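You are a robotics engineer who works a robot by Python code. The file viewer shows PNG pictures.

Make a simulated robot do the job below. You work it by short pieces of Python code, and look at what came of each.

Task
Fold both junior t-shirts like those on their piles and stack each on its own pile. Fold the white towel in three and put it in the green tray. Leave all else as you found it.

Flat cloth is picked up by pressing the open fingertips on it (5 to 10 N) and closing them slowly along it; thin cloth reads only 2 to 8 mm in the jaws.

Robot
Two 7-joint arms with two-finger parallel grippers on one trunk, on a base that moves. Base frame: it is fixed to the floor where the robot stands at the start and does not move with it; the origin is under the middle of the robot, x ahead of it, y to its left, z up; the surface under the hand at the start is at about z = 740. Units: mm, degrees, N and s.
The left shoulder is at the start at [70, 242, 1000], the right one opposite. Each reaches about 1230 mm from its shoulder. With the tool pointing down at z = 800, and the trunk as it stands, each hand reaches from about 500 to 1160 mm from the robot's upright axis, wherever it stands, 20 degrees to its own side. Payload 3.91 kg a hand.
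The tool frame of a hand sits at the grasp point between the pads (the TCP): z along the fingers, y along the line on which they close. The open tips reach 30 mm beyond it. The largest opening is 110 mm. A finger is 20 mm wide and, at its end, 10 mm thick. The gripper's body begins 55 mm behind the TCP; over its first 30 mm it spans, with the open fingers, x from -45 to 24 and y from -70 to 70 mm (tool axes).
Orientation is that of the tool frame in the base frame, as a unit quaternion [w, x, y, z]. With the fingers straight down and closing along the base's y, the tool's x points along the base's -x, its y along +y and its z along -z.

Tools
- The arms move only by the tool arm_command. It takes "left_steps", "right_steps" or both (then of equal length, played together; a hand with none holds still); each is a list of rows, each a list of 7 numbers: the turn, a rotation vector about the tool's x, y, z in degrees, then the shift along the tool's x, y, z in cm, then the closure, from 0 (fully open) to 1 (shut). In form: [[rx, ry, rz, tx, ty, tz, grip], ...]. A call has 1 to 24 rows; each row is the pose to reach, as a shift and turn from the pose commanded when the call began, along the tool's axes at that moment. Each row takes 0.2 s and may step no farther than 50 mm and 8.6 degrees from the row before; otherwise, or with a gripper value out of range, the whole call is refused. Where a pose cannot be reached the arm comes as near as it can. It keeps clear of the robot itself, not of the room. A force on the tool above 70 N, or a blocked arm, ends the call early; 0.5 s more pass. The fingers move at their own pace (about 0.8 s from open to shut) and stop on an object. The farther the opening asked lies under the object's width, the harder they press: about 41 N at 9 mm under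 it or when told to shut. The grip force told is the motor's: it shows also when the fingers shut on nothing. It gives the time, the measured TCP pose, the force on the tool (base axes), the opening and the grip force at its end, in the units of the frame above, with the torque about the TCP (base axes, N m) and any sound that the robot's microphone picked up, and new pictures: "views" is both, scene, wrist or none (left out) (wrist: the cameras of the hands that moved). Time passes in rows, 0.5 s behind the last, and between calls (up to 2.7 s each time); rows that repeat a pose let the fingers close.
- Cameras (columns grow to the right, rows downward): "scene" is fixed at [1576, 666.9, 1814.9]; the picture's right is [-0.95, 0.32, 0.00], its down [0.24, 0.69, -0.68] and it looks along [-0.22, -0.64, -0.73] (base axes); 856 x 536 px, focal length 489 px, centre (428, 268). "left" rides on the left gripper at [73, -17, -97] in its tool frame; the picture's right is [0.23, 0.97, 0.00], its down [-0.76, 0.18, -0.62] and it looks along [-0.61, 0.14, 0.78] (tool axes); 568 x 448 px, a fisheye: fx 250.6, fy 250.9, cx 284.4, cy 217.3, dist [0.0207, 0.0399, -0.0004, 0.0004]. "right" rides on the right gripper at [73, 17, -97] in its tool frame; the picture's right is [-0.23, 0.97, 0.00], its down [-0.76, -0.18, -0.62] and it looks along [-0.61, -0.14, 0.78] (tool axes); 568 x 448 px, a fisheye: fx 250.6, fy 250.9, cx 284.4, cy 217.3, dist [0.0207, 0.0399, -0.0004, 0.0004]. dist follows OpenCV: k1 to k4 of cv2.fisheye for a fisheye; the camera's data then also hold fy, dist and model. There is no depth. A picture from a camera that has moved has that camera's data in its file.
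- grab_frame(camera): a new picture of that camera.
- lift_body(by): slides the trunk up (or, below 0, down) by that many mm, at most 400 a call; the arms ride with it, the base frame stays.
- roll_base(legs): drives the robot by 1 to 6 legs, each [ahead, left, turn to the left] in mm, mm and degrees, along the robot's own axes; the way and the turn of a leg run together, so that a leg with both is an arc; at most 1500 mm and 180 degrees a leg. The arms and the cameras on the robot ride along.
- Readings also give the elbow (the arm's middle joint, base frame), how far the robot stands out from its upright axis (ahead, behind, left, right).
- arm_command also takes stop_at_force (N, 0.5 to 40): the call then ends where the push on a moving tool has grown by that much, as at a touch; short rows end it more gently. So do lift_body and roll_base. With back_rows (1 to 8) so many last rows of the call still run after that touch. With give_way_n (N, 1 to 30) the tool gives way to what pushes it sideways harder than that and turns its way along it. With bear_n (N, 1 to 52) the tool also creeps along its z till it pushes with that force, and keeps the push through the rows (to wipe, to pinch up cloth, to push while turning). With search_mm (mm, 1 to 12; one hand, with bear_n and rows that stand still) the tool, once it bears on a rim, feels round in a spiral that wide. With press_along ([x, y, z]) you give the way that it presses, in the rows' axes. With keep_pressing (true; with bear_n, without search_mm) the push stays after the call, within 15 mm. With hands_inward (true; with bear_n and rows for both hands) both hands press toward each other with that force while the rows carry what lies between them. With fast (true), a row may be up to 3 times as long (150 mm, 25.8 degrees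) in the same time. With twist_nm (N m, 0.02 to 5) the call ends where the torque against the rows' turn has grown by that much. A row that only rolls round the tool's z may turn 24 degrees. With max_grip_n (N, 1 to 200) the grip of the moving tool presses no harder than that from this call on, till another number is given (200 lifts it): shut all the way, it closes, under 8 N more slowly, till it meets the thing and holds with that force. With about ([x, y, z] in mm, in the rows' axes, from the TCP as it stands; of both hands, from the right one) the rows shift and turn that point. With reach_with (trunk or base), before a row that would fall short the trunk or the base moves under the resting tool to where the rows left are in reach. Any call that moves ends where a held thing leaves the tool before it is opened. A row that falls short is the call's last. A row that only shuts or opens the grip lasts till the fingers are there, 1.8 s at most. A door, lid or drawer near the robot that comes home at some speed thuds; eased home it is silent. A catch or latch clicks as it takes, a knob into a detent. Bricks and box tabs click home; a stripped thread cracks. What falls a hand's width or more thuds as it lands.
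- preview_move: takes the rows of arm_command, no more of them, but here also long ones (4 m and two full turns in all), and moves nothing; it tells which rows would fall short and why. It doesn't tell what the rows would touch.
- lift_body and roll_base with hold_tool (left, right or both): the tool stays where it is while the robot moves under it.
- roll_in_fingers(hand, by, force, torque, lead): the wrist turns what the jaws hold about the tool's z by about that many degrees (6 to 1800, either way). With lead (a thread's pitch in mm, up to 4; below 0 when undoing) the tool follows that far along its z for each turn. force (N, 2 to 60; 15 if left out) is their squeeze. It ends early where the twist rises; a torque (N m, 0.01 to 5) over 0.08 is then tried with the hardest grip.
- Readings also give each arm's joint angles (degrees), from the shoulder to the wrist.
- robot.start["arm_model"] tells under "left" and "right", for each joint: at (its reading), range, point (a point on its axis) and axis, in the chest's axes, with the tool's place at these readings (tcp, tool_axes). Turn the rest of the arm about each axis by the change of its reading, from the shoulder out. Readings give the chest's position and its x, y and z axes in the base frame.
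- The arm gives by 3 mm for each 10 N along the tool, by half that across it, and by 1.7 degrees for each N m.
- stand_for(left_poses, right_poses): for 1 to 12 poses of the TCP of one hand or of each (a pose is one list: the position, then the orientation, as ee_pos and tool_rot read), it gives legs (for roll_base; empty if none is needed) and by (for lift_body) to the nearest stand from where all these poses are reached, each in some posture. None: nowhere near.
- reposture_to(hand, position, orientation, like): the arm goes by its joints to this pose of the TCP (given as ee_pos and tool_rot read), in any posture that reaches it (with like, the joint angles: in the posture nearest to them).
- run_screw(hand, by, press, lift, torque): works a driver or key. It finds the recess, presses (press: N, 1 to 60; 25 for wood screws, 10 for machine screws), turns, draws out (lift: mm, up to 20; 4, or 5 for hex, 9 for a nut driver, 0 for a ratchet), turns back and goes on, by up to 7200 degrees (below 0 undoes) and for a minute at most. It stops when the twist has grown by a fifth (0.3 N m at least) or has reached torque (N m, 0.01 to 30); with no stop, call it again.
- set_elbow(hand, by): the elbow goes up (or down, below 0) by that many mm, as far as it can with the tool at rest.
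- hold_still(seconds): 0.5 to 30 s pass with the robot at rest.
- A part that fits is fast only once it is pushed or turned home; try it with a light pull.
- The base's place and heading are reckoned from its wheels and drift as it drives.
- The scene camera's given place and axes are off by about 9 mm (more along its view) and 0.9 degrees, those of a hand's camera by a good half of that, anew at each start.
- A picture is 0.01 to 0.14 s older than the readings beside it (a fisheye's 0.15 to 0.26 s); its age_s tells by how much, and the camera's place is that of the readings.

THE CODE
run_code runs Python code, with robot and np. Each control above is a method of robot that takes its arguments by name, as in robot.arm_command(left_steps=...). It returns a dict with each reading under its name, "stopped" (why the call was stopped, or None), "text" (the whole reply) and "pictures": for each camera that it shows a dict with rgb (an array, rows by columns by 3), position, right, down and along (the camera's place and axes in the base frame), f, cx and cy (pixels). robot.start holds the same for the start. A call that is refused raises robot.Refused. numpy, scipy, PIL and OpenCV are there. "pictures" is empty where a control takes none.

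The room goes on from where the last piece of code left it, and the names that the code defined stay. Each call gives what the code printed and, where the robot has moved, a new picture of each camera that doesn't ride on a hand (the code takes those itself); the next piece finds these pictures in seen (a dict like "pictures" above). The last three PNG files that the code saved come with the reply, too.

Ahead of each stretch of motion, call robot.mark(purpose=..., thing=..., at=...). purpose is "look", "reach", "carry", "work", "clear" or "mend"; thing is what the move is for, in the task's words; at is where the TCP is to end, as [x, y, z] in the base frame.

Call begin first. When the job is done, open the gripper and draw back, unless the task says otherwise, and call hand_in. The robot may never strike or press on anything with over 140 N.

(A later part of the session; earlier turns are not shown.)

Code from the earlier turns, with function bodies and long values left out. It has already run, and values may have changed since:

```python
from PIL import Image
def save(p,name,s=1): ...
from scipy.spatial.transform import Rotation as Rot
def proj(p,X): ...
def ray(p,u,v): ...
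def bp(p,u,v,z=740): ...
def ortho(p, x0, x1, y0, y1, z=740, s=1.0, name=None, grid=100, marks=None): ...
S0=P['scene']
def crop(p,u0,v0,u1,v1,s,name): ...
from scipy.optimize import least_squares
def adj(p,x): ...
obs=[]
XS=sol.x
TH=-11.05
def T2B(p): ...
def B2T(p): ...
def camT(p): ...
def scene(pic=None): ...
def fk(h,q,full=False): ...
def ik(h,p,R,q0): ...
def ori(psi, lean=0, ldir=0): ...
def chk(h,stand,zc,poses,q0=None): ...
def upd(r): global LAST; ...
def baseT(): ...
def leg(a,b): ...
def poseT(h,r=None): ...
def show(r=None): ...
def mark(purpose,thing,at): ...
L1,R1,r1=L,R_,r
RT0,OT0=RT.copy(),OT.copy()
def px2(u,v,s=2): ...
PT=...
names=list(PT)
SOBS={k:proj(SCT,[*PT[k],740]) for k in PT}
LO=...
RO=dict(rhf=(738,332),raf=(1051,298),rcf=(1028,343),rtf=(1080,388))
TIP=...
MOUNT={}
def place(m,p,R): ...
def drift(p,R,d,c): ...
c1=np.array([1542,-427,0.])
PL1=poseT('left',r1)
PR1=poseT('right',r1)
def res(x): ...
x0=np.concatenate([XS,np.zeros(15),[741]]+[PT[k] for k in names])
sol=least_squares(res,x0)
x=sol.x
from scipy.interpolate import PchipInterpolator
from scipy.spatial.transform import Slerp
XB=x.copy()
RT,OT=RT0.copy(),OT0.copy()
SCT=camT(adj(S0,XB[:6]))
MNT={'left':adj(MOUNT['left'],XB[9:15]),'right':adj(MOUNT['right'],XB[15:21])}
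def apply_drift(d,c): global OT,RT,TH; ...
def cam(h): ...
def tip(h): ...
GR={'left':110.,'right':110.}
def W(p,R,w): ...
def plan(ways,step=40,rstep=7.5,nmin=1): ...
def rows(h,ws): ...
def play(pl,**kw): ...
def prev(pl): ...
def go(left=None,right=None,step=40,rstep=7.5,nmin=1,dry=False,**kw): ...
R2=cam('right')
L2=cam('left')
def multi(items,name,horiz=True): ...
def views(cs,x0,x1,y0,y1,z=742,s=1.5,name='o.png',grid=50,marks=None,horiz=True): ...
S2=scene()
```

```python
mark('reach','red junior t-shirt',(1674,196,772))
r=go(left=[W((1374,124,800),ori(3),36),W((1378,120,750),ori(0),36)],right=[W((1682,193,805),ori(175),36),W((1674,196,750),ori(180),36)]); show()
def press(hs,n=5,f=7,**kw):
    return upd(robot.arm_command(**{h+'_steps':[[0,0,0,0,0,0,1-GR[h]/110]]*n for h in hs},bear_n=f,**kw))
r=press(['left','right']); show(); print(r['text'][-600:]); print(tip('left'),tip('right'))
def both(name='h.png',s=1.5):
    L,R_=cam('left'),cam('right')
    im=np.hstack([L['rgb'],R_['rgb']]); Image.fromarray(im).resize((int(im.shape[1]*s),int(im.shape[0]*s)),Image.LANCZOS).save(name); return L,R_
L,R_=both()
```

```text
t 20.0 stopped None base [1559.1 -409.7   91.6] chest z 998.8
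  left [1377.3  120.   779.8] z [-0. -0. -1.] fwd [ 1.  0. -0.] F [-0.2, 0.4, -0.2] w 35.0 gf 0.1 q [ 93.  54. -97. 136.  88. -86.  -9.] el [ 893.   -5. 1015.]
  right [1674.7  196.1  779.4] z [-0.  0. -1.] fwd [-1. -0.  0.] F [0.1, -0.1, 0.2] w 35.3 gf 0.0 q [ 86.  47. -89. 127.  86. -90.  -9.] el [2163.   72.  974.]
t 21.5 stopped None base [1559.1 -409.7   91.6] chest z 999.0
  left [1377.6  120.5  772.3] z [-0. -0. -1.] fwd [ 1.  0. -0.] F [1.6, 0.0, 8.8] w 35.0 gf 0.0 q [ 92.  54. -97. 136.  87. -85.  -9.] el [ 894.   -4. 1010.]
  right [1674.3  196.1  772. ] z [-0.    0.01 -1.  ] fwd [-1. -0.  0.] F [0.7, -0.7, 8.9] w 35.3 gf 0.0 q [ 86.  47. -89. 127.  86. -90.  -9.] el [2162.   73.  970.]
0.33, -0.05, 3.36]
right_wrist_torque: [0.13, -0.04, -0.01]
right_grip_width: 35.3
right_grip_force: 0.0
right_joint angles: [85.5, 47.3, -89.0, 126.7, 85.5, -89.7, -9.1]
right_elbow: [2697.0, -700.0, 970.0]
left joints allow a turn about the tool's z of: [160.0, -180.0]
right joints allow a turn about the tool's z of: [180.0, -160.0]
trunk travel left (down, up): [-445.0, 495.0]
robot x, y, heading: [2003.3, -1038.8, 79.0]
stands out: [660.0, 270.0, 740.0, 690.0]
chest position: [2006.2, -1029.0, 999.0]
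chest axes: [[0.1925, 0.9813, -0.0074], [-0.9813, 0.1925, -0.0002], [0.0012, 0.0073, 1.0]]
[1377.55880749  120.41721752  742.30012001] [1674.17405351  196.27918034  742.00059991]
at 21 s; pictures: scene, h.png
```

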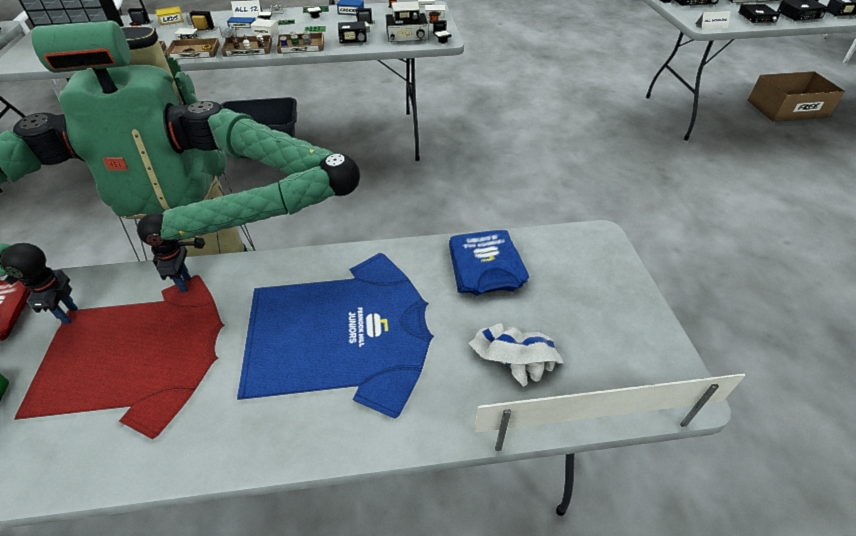

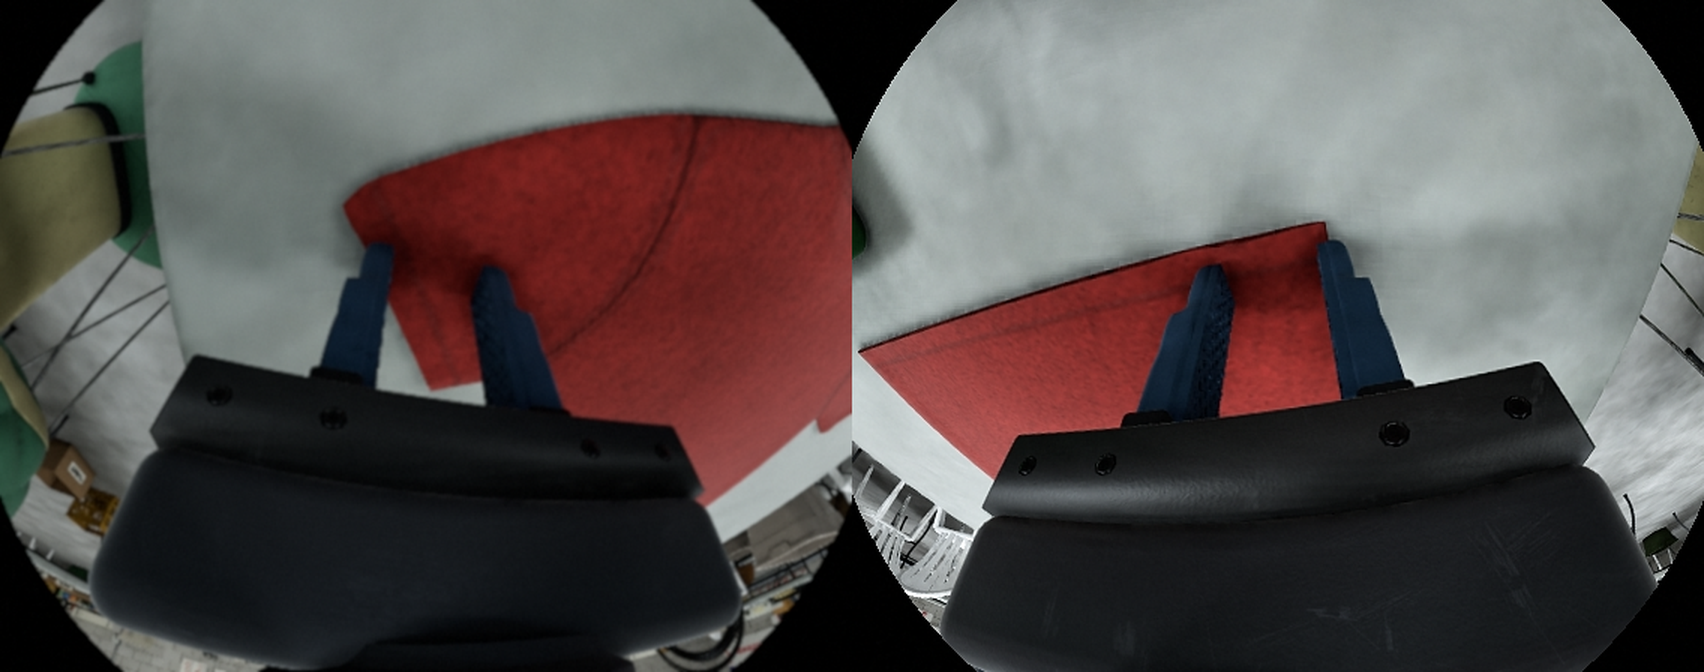

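```python
def pinch(shifts,n=7,pre=0,post=3,f=7,**kw):
    st={}
    for h,sv in shifts.items():
        p,R=poseT(h); w0=GR[h]; o=[[0,0,0,0,0,0,1-w0/110]]*pre
        for i in range(1,n+post+1):
            a=min(i/n,1); b=min(max(i-0.5,0)/(n-0.5),1); d=R.T@np.array([sv[0],sv[1],0.])*b/10
            o.append([0,0,0,float(d[0]),float(d[1]),float(d[2]),float(1-w0*(1-a)/110)])
        st[h+'_steps']=o
    r=upd(robot.arm_command(**st,bear_n=f,**kw))
    for h in shifts: GR[h]=0.
    return r
mark('work','red junior t-shirt',(1674,211,772))
r=pinch({'left':(0,14),'right':(0,14)}); show(); print(tip('left'),tip('right'))
L,R_=both()
```

```text
t 23.7 stopped None base [1559.1 -409.7   91.6] chest z 998.9
  left [1377.5  134.5  772.4] z [ 0.  0. -1.] fwd [1. 0. 0.] F [-0.1, -1.5, 7.6] w 2.8 gf 40.9 q [ 92.  53. -97. 134.  87. -85. -10.] el [ 8.950e+02 -1.000e+00  1.009e+03]
  right [1674.1  209.8  772.3] z [-0. -0. -1.] fwd [-1. -0.  0.] F [0.5, -0.6, 7.5] w 3.5 gf 41.0 q [ 86.  47. -89. 125.  86. -90. -10.] el [2159.   75.  969.]
[1377.60180436  134.51456797  742.40005999] [1673.99473989  209.78825212  742.30005999]
at 24 s; pictures: scene, h.png
```

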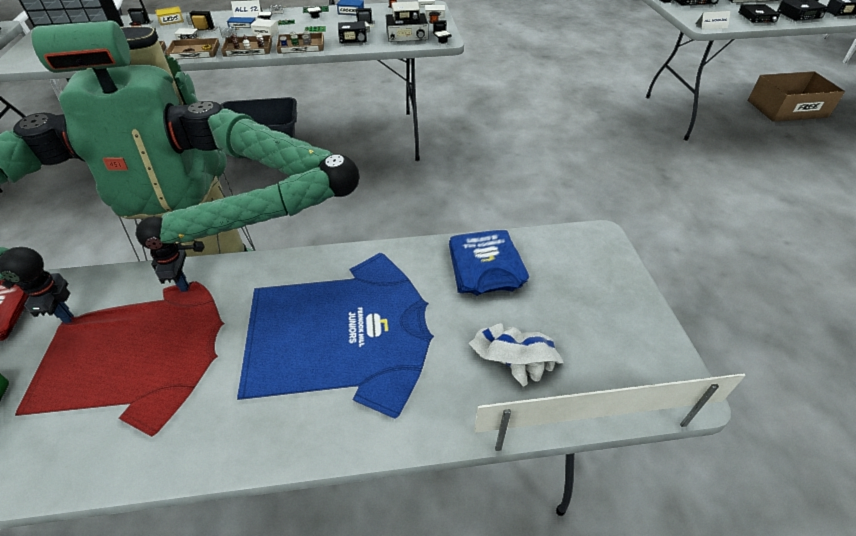

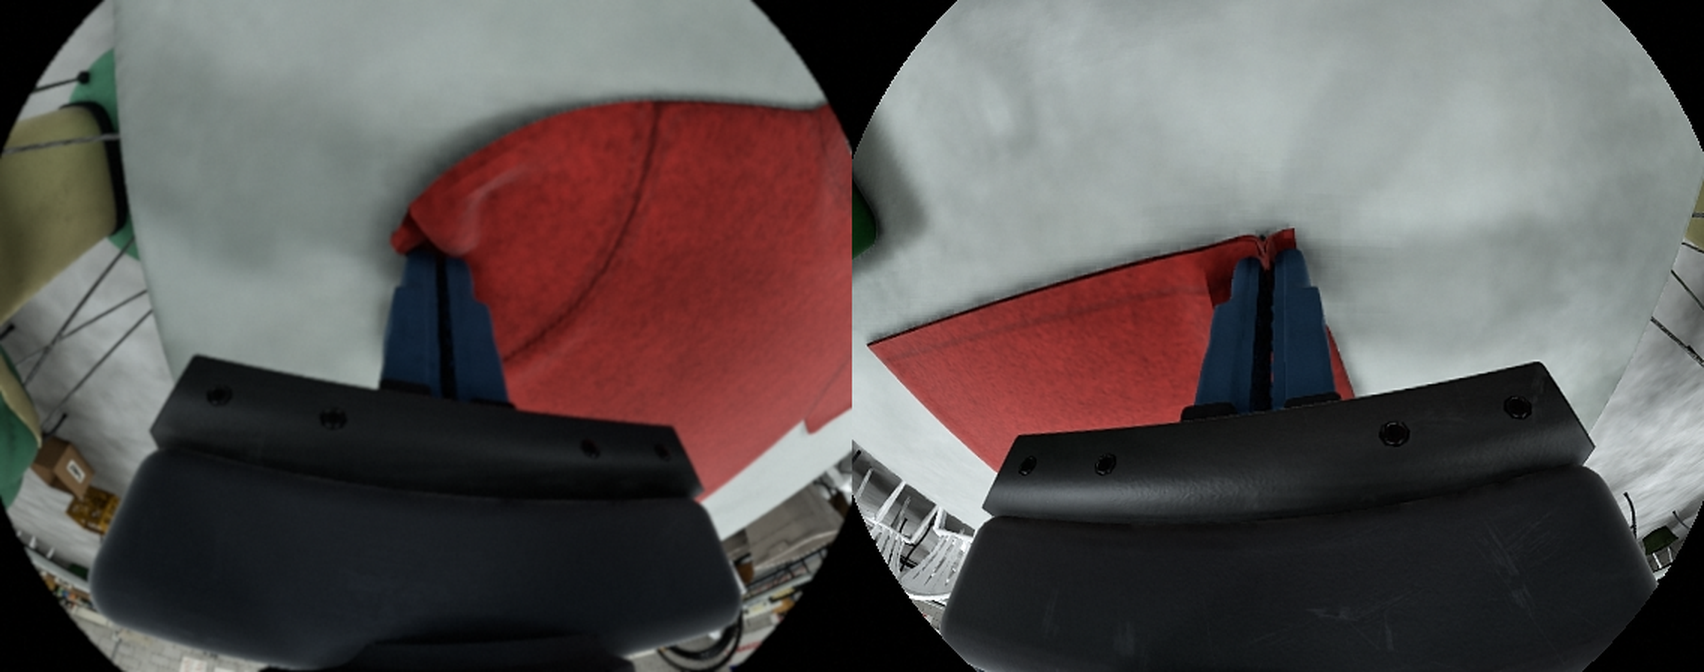

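```python
S=scene(); views([S],1200,1750,50,650,s=1.6,marks=[(1240.4,286.3),(1241.3,392.3),(1691.6,503.4),(1356.5,597.2),(1445.8,540.3)])
crop(R_,200,110,400,260,5,'c1.png')
```

```text
at 24 s; pictures: o.png, c1.png
```

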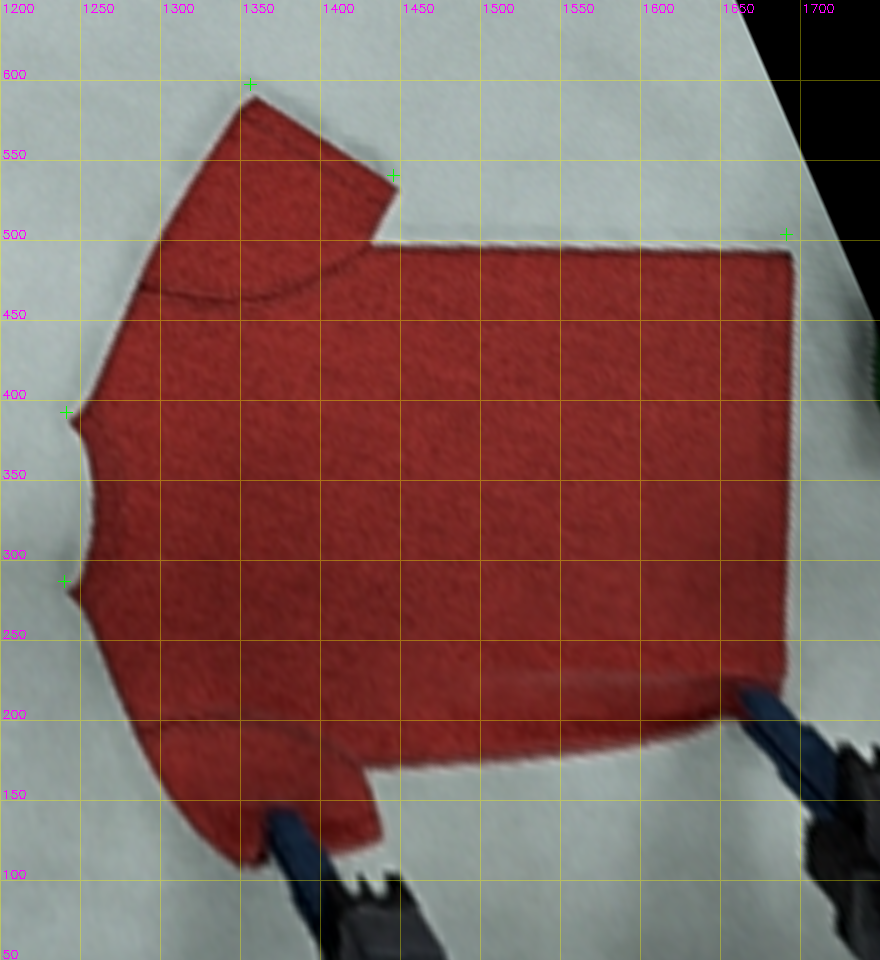

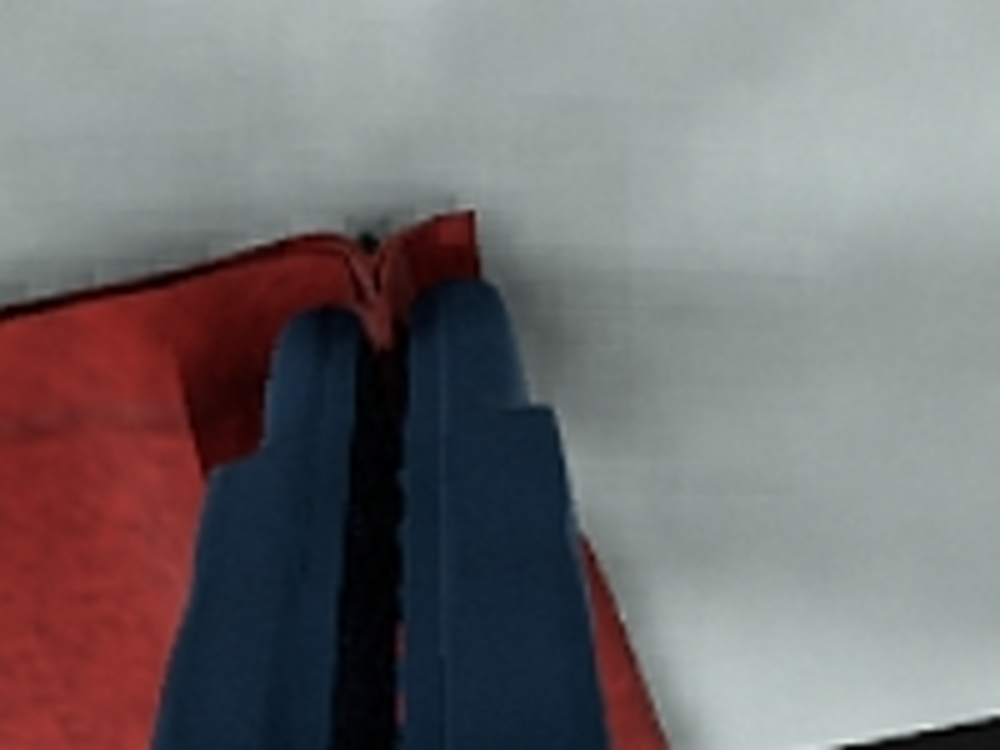

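```python
def arc(p0,p1,h,psi,lean0,lean1,ldir,n=6,w=0):
    p0=np.array(p0,float); p1=np.array(p1,float); o=[]
    for i in range(1,n+1):
        t=i/n; a=(1-np.cos(np.pi*t))/2
        p=p0+(p1-p0)*a; p[2]=p0[2]+(p1[2]-p0[2])*t+h*np.sin(np.pi*t)
        o.append(W(p,ori(psi,lean0+(lean1-lean0)*t,ldir),w))
    return o
wl=arc(tip('left'),(1379,349,756),80,0,0,42,90); wr=arc(tip('right'),(1675,267,756),24,180,0,42,90)
go(wl,wr,step=25,dry=True)
mark('work','red junior t-shirt',(1675,287,778))
r=go(wl,wr,step=25); show()
L,R_=both(); S=scene(); views([S],1200,1750,50,650,s=1.6)
```

```text
13 rows; every row is in reach
t 26.8 stopped None base [1559.1 -409.7   91.6] chest z 998.7
  left [1379.7  369.5  775.6] z [ 0.   -0.67 -0.74] fwd [ 1.  0. -0.] F [0.3, 0.5, 0.3] w 2.4 gf 40.9 q [  94.   32. -104.   82.  126. -107.  -41.] el [1045.  126. 1024.]
  right [1675.1  288.   775.6] z [ 0.   -0.67 -0.74] fwd [-1. -0. -0.] F [0.3, 0.1, 1.2] w 3.5 gf 41.2 q [  86.   38.  -92.   96.  123. -106.  -26.] el [2089.  127.  964.]
at 27 s; pictures: scene, h.png, o.png
```

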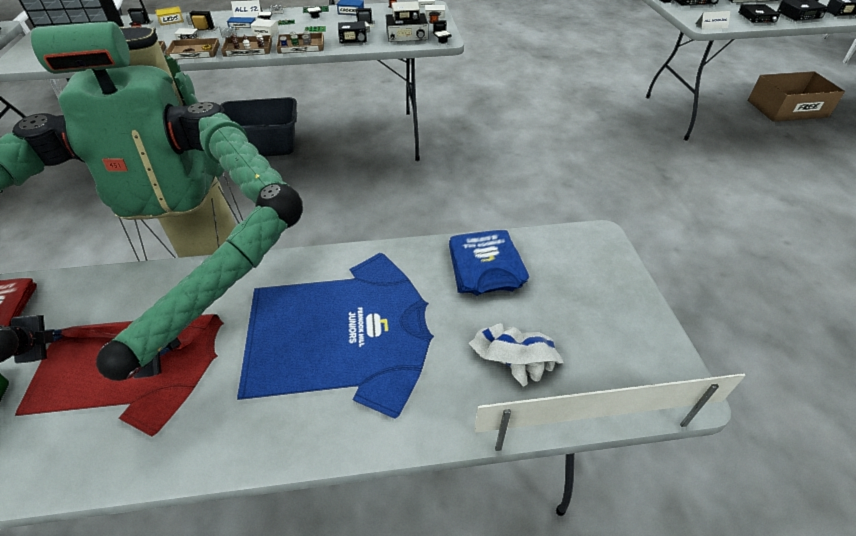

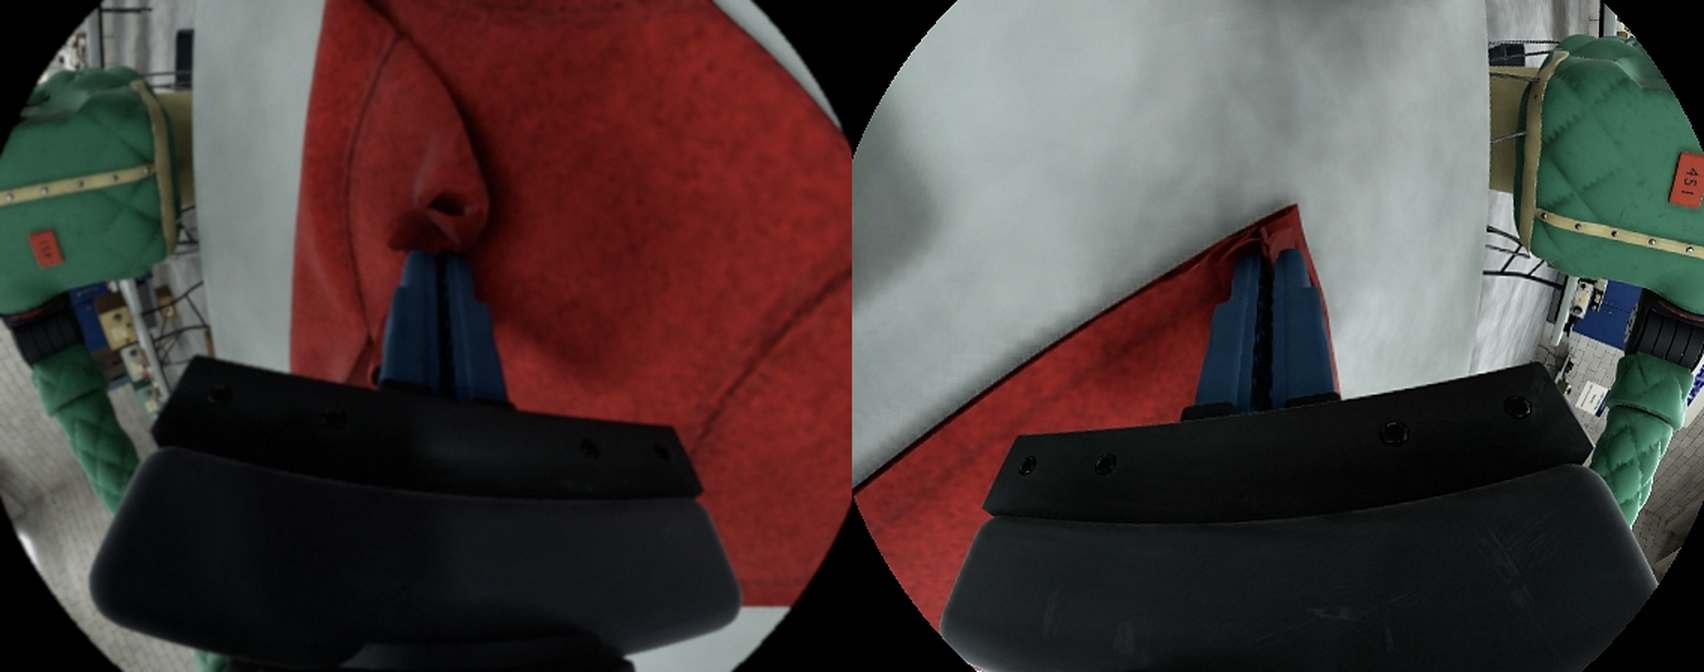

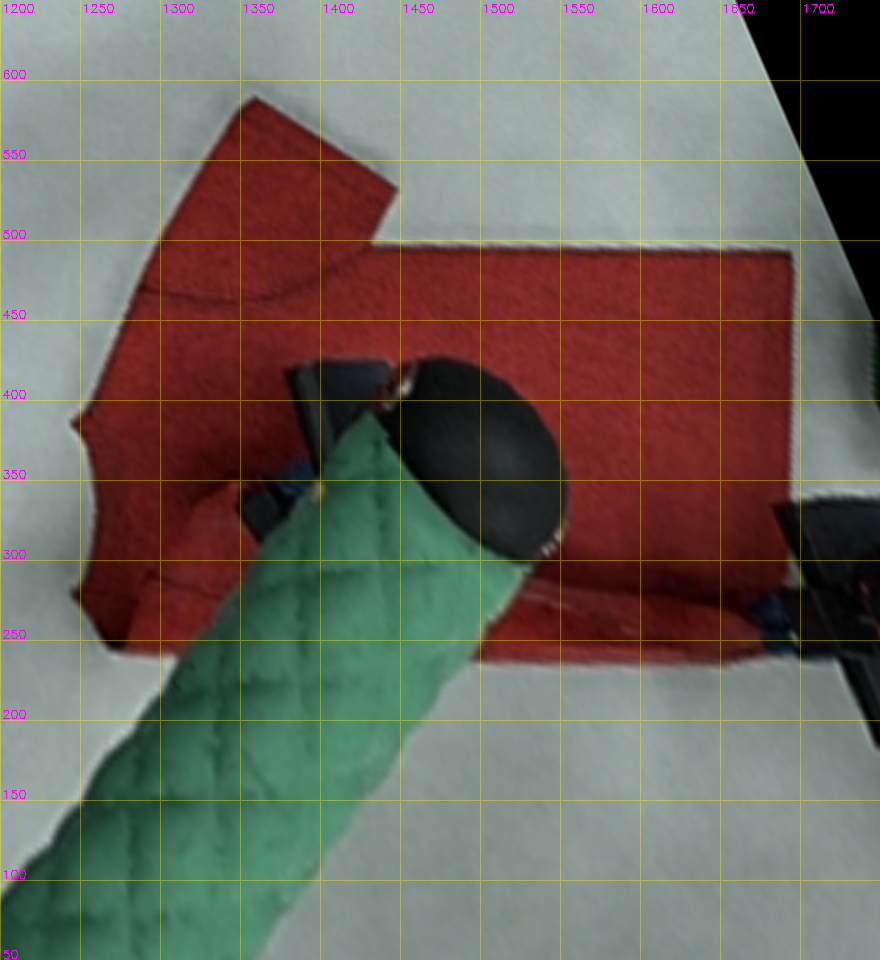

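```python
def out(h,psi,lean,ldir,d,up,w,lean2=None):
    p=tip(h); dv=np.array([np.cos(np.radians(ldir)),np.sin(np.radians(ldir)),0])
    return W(p+dv*d+[0,0,up],ori(psi,lean if lean2 is None else lean2,ldir),w)
pl={h:[out(h,ps,42,90,0,2,10),out(h,ps,42,90,3,5,18),out(h,ps,42,90,10,8,22),out(h,ps,42,90,22,12,24),out(h,ps,40,90,40,20,26),out(h,ps,33,90,62,40,28),out(h,ps,26,90,85,65,30),out(h,ps,19,90,110,85,32),out(h,ps,12,90,140,95,32),out(h,ps,6,90,165,95,32)] for h,ps in (('left',0),('right',180))}
mark('clear','red junior t-shirt',(1675,435,880))
r=play(pl); show()
L,R_=both(); S=scene(); views([S,R_],1200,1750,150,650,s=1.5)
```

```text
t 30.0 stopped None base [1559.1 -409.7   91.6] chest z 998.6
  left [1379.9  517.3  878. ] z [ 0.   -0.1  -0.99] fwd [ 1.   -0.01  0.01] F [0.2, 0.2, -0.1] w 32.5 gf 0.1 q [ 104.   29. -105.   74.  108.  -89.  -49.] el [1073.  129. 1110.]
  right [1676.   435.5  877.5] z [-0.   -0.1  -0.99] fwd [-1.  0.  0.] F [0.3, -0.1, -0.3] w 30.1 gf 0.1 q [ 99.  35. -95.  90. 102. -93. -33.] el [2070.  134. 1070.]
at 30 s; pictures: scene, h.png, o.png
```

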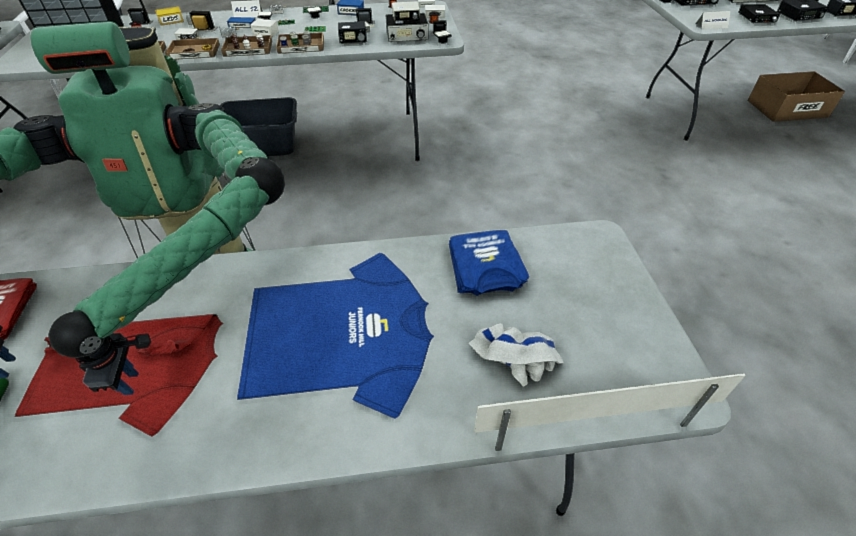

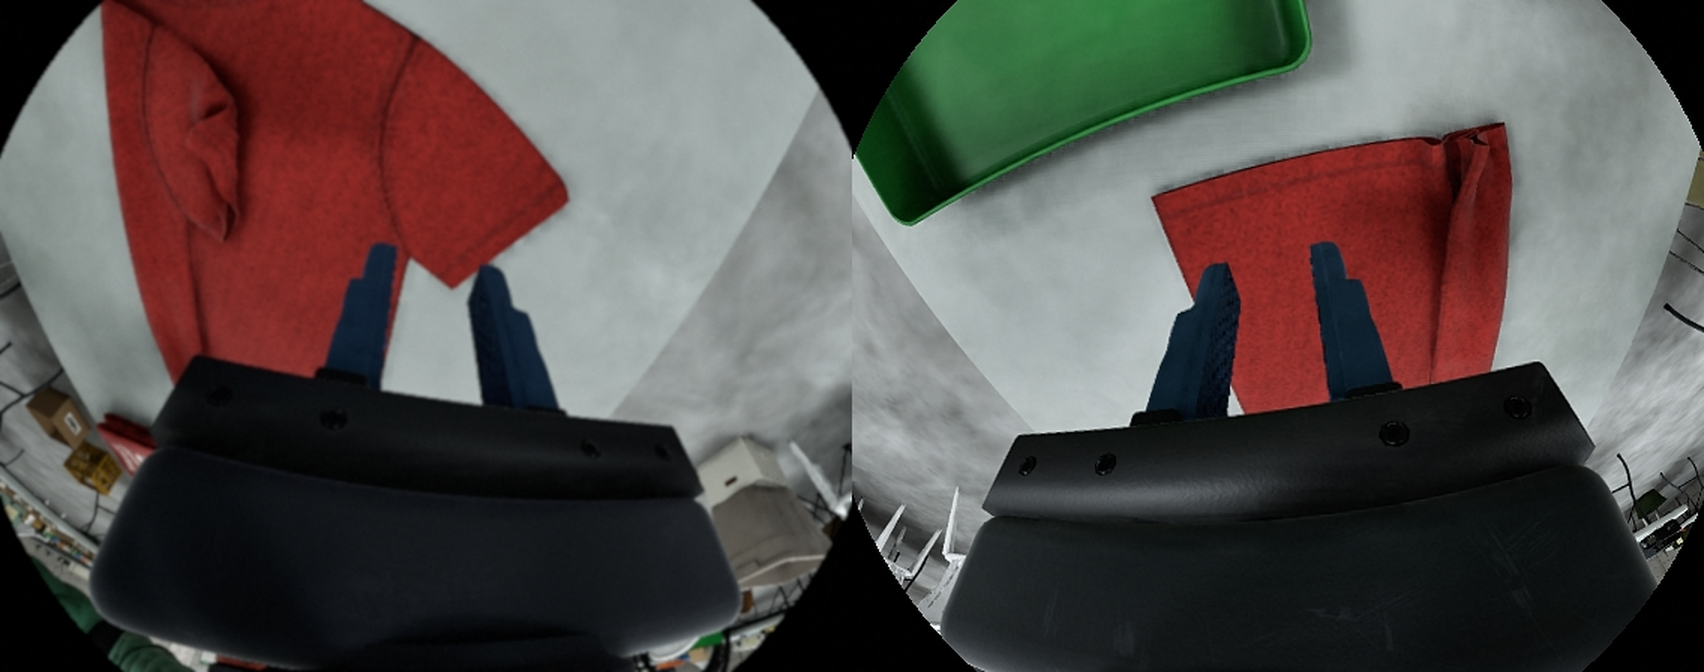

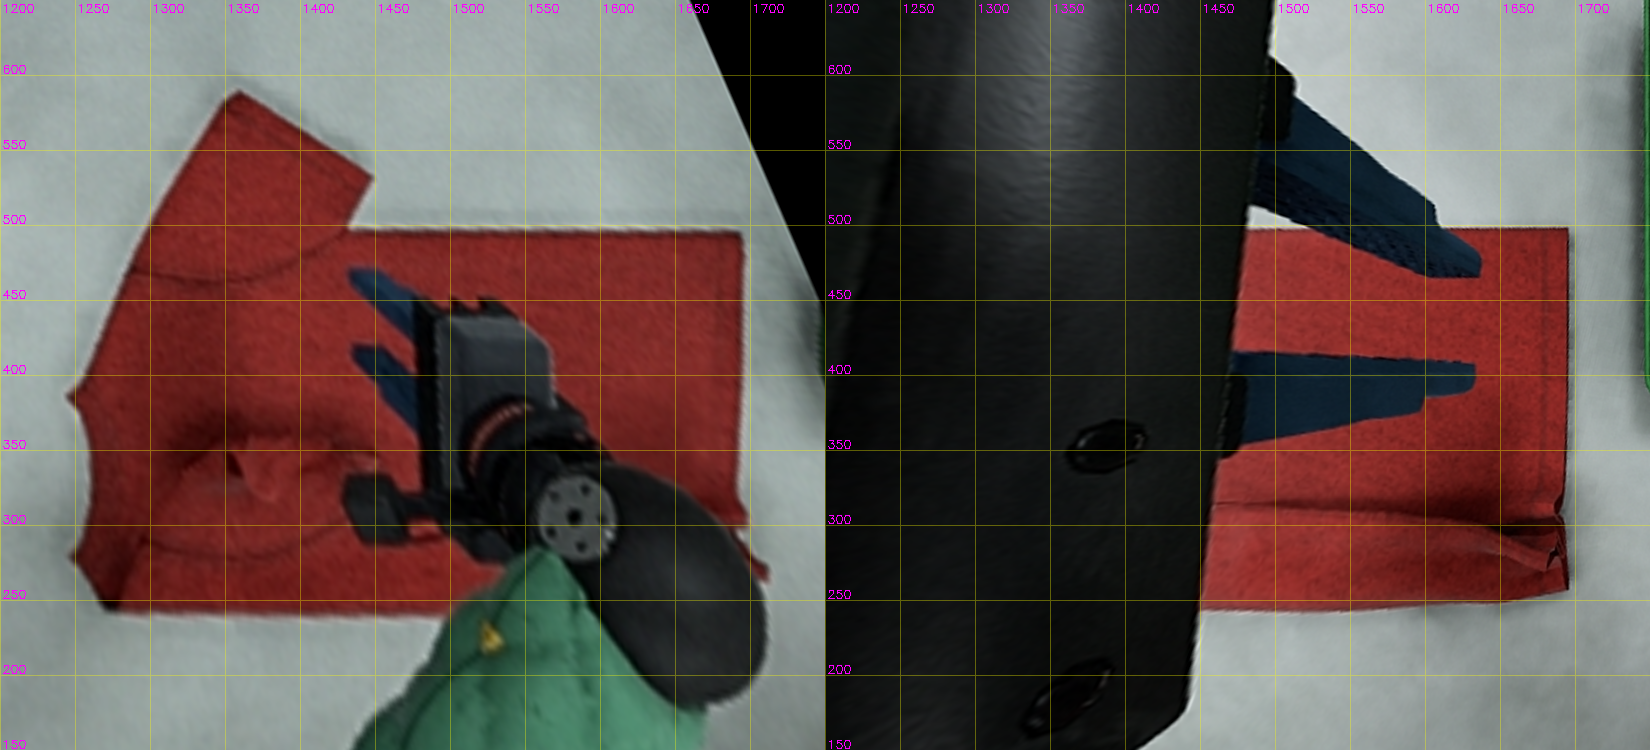

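```python
crop(R_,330,60,470,220,6,'c1.png'); crop(L,50,0,200,190,5,'c2.png'); crop(S,130,300,230,370,9,'c3.png')
```

```text
at 30 s; pictures: c1.png, c2.png, c3.png
```

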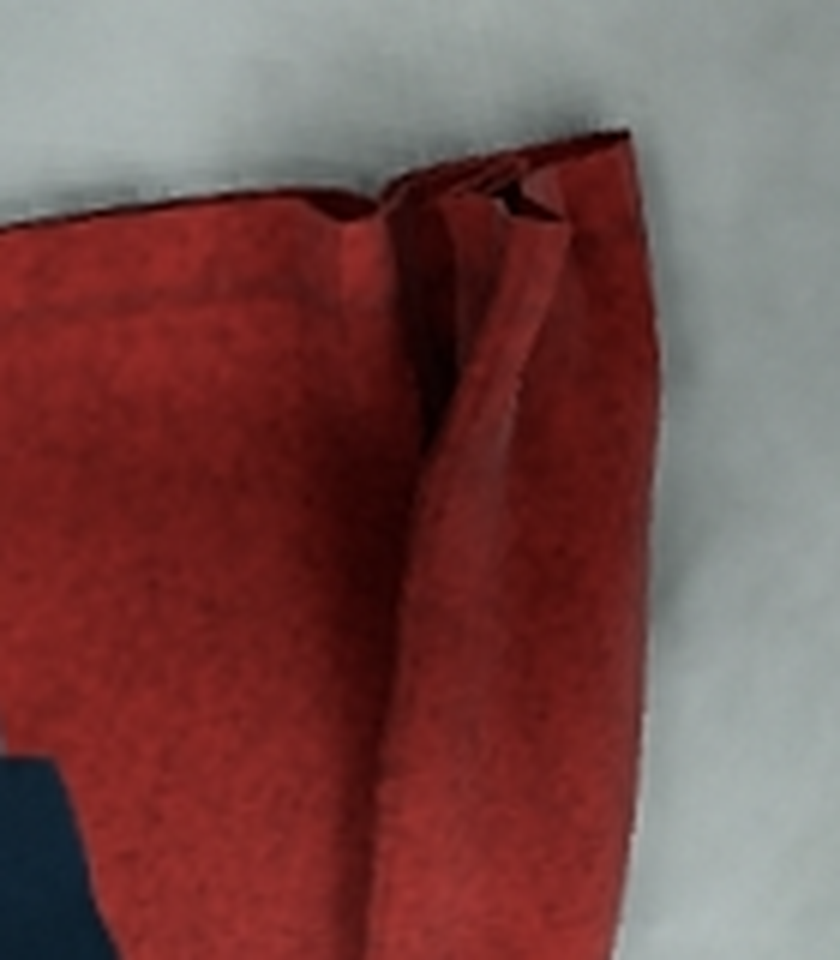

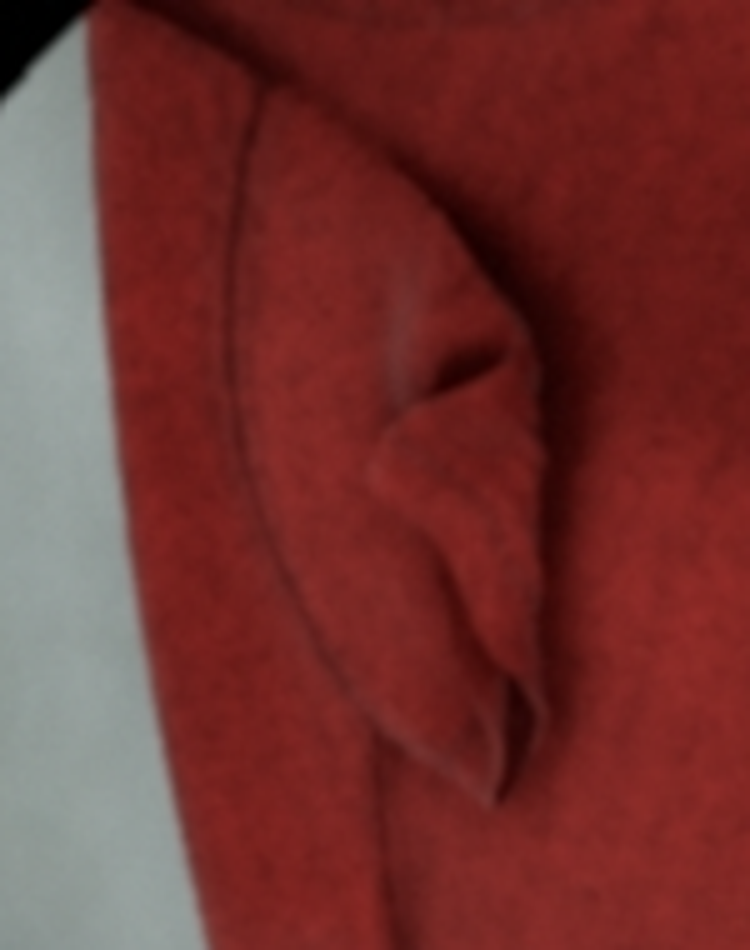

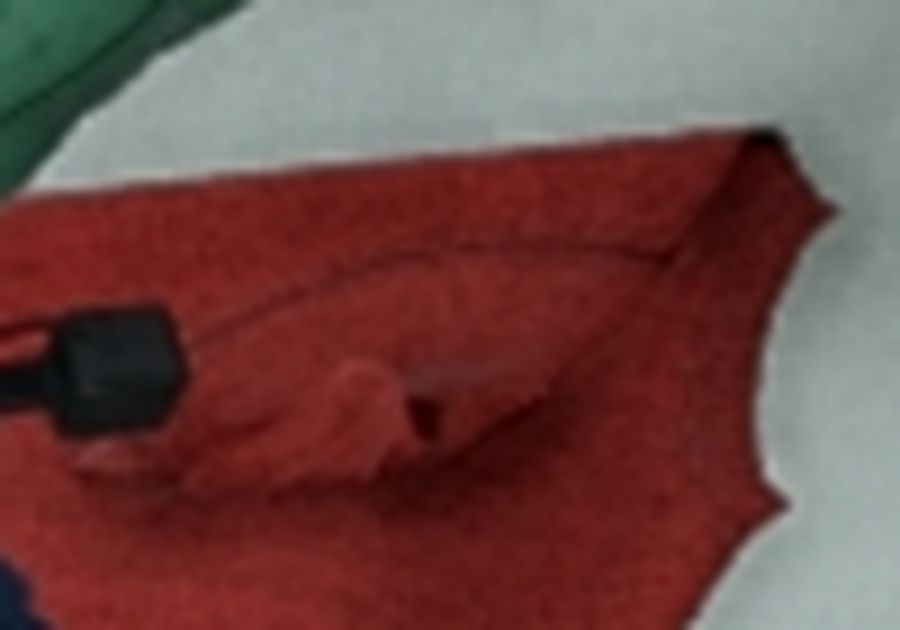

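```python
def pinch(shifts,n=6,pre=0,post=3,f=7,lead=0.7,**kw):
    st={}
    for h,sv in shifts.items():
        p,R=poseT(h); w0=GR[h]; o=[[0,0,0,0,0,0,1-w0/110]]*pre
        for i in range(0,n+post+1):
            a=min(i/n,1); b=min((i+lead)/(n-0.7),1); d=R.T@np.array([sv[0],sv[1],0.])*b/10
            o.append([0,0,0,float(d[0]),float(d[1]),float(d[2]),float(1-w0*(1-a)/110)])
        st[h+'_steps']=o
    r=upd(robot.arm_command(**st,bear_n=f,**kw))
    for h in shifts: GR[h]=0.
    return r
mark('reach','red junior t-shirt',(1680,480,772))
r=go(left=[W((1366,564,790),ori(0),27),W((1364,569,747),ori(0),27)],right=[W((1680,476,790),ori(180),27),W((1680,480,747),ori(180),27)],step=35); show()
L,R_=both()
views([L],1300,1480,500,640,s=4,name='o.png',grid=20,z=743,marks=[tip('left')+[a,b,0] for a in (-10,10) for b in (-13,13)])
views([R_],1600,1760,410,550,s=4,name='o2.png',grid=20,z=743,marks=[tip('right')+[a,b,0] for a in (-10,10) for b in (-13,13)])
```

```text
t 31.5 stopped None base [1559.1 -409.7   91.6] chest z 1000.4
  left [1364.2  568.2  777.5] z [-0.01 -0.   -1.  ] fwd [ 1.   -0.   -0.01] F [-0.4, 0.1, 0.4] w 27.3 gf 0.0 q [  98.   27. -108.   68.  102.  -79.  -52.] el [1092.  146. 1062.]
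  right [1680.   479.   777.8] z [ 0. -0. -1.] fwd [-1.  0. -0.] F [-0.2, 0.4, 0.3] w 27.3 gf 0.0 q [ 94.  34. -98.  87.  93. -84. -36.] el [2058.  146. 1029.]
at 32 s; pictures: scene, h.png, o.png, o2.png
```

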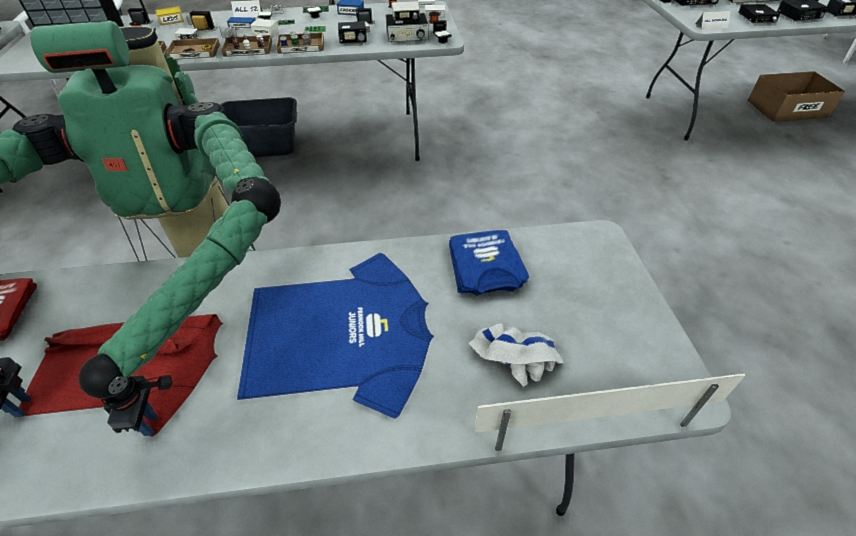

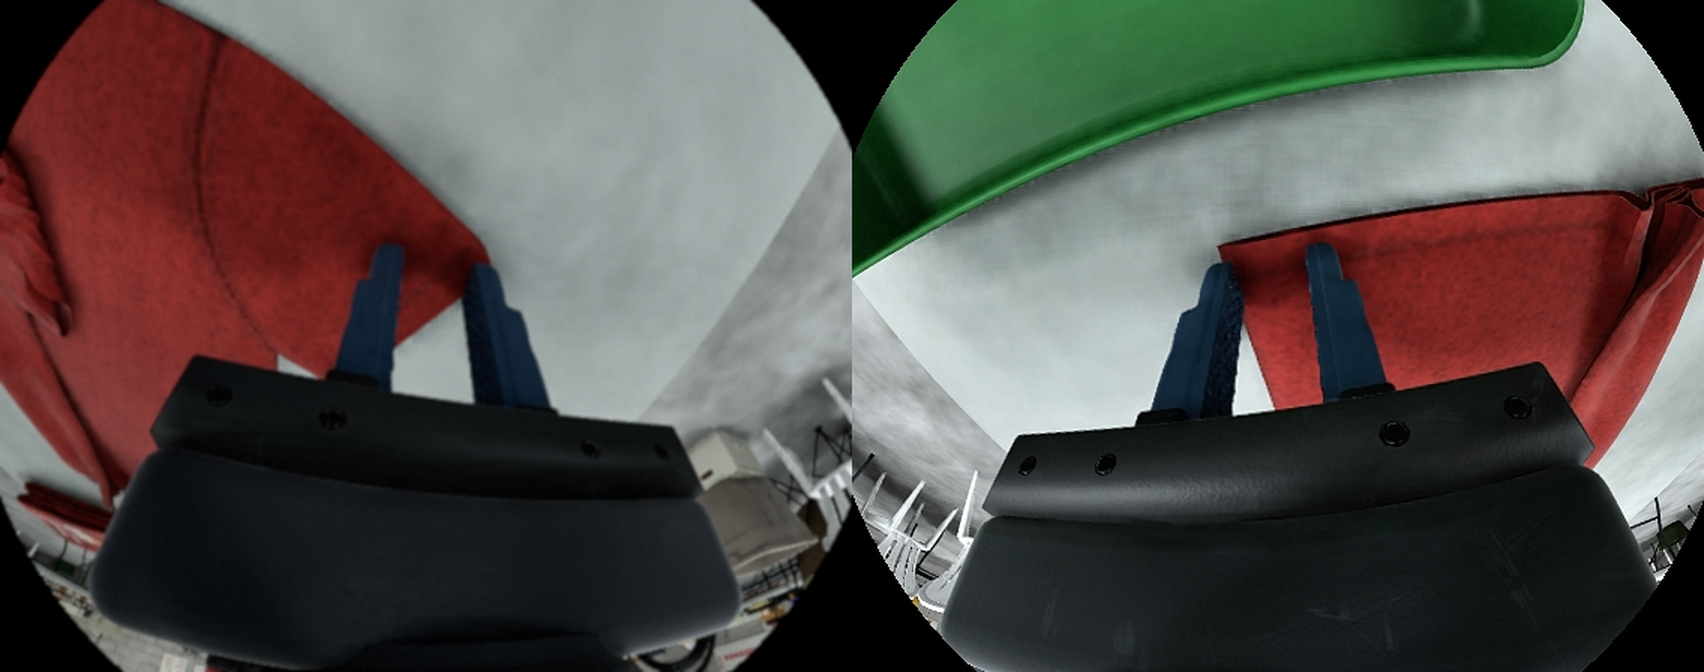

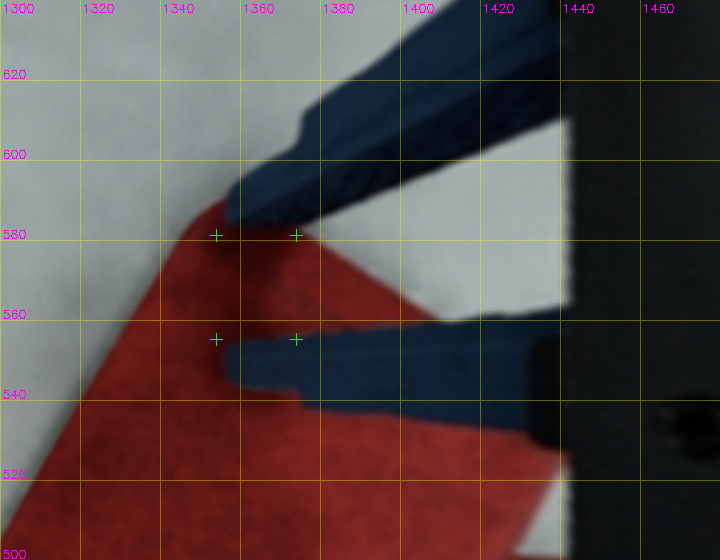

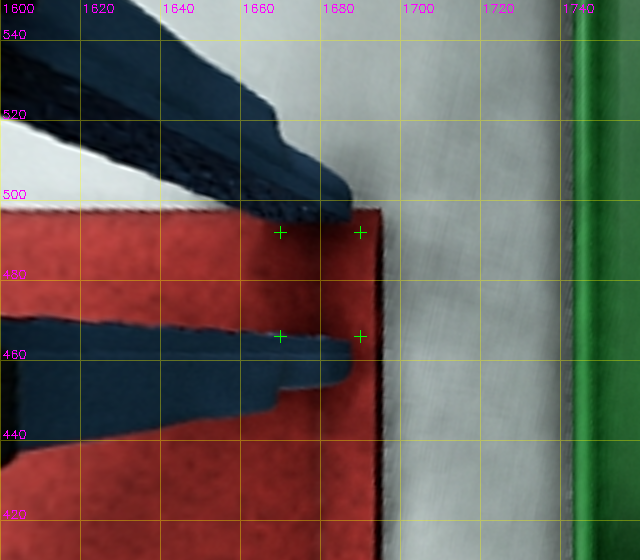

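```python
def grab(spec,n=6,pre=4,post=3,f=7,lead=0.7,**kw):
    # spec: hand -> (small correction while touching down, shift while closing)
    st={}
    for h,(c,sv) in spec.items():
        p,R=poseT(h); w0=GR[h]; c=np.array([c[0],c[1],0.]); d=R.T@c/10
        o=[[0,0,0,float(d[0]),float(d[1]),0.,1-w0/110]]*pre
        for i in range(0,n+post+1):
            a=min(i/n,1); b=min((i+lead)/(n-0.7),1); d=R.T@(c+np.array([sv[0],sv[1],0.])*b)/10
            o.append([0,0,0,float(d[0]),float(d[1]),float(d[2]),float(1-w0*(1-a)/110)])
        st[h+'_steps']=o
    r=upd(robot.arm_command(**st,bear_n=f,**kw))
    for h in spec: GR[h]=0.
    return r
mark('work','red junior t-shirt',(1680,470,772))
r=grab({'left':((0,3),(0,-12)),'right':((1,3),(0,-12))},n=5); show(); print(tip('left'),tip('right'))
L,R_=cam('left'),cam('right')
def zoom(L,R_,name='h.png',s=4):
    im=np.hstack([L['rgb'][100:270,190:400],R_['rgb'][100:270,170:380]]); Image.fromarray(im).resize((im.shape[1]*s,im.shape[0]*s),Image.LANCZOS).save(name)
zoom(L,R_); S=scene(); views([S],1200,1750,150,650,s=1.6)
```

```text
t 34.5 stopped None base [1559.1 -409.7   91.6] chest z 1000.4
  left [1363.6  560.   772.2] z [-0.    0.01 -1.  ] fwd [ 1.  0. -0.] F [0.5, 1.1, 6.6] w 1.8 gf 41.2 q [  98.   28. -108.   70.  101.  -79.  -51.] el [1083.  143. 1059.]
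  right [1680.7  471.   772.2] z [ 0. -0. -1.] fwd [-1.  0. -0.] F [0.4, 0.7, 6.9] w 2.1 gf 41.1 q [ 94.  34. -98.  88.  93. -84. -35.] el [2063.  143. 1024.]
[1363.55401039  560.14239477  742.20059991] [1680.81388208  470.86410863  742.20047982]
at 35 s; pictures: scene, h.png, o.png
```

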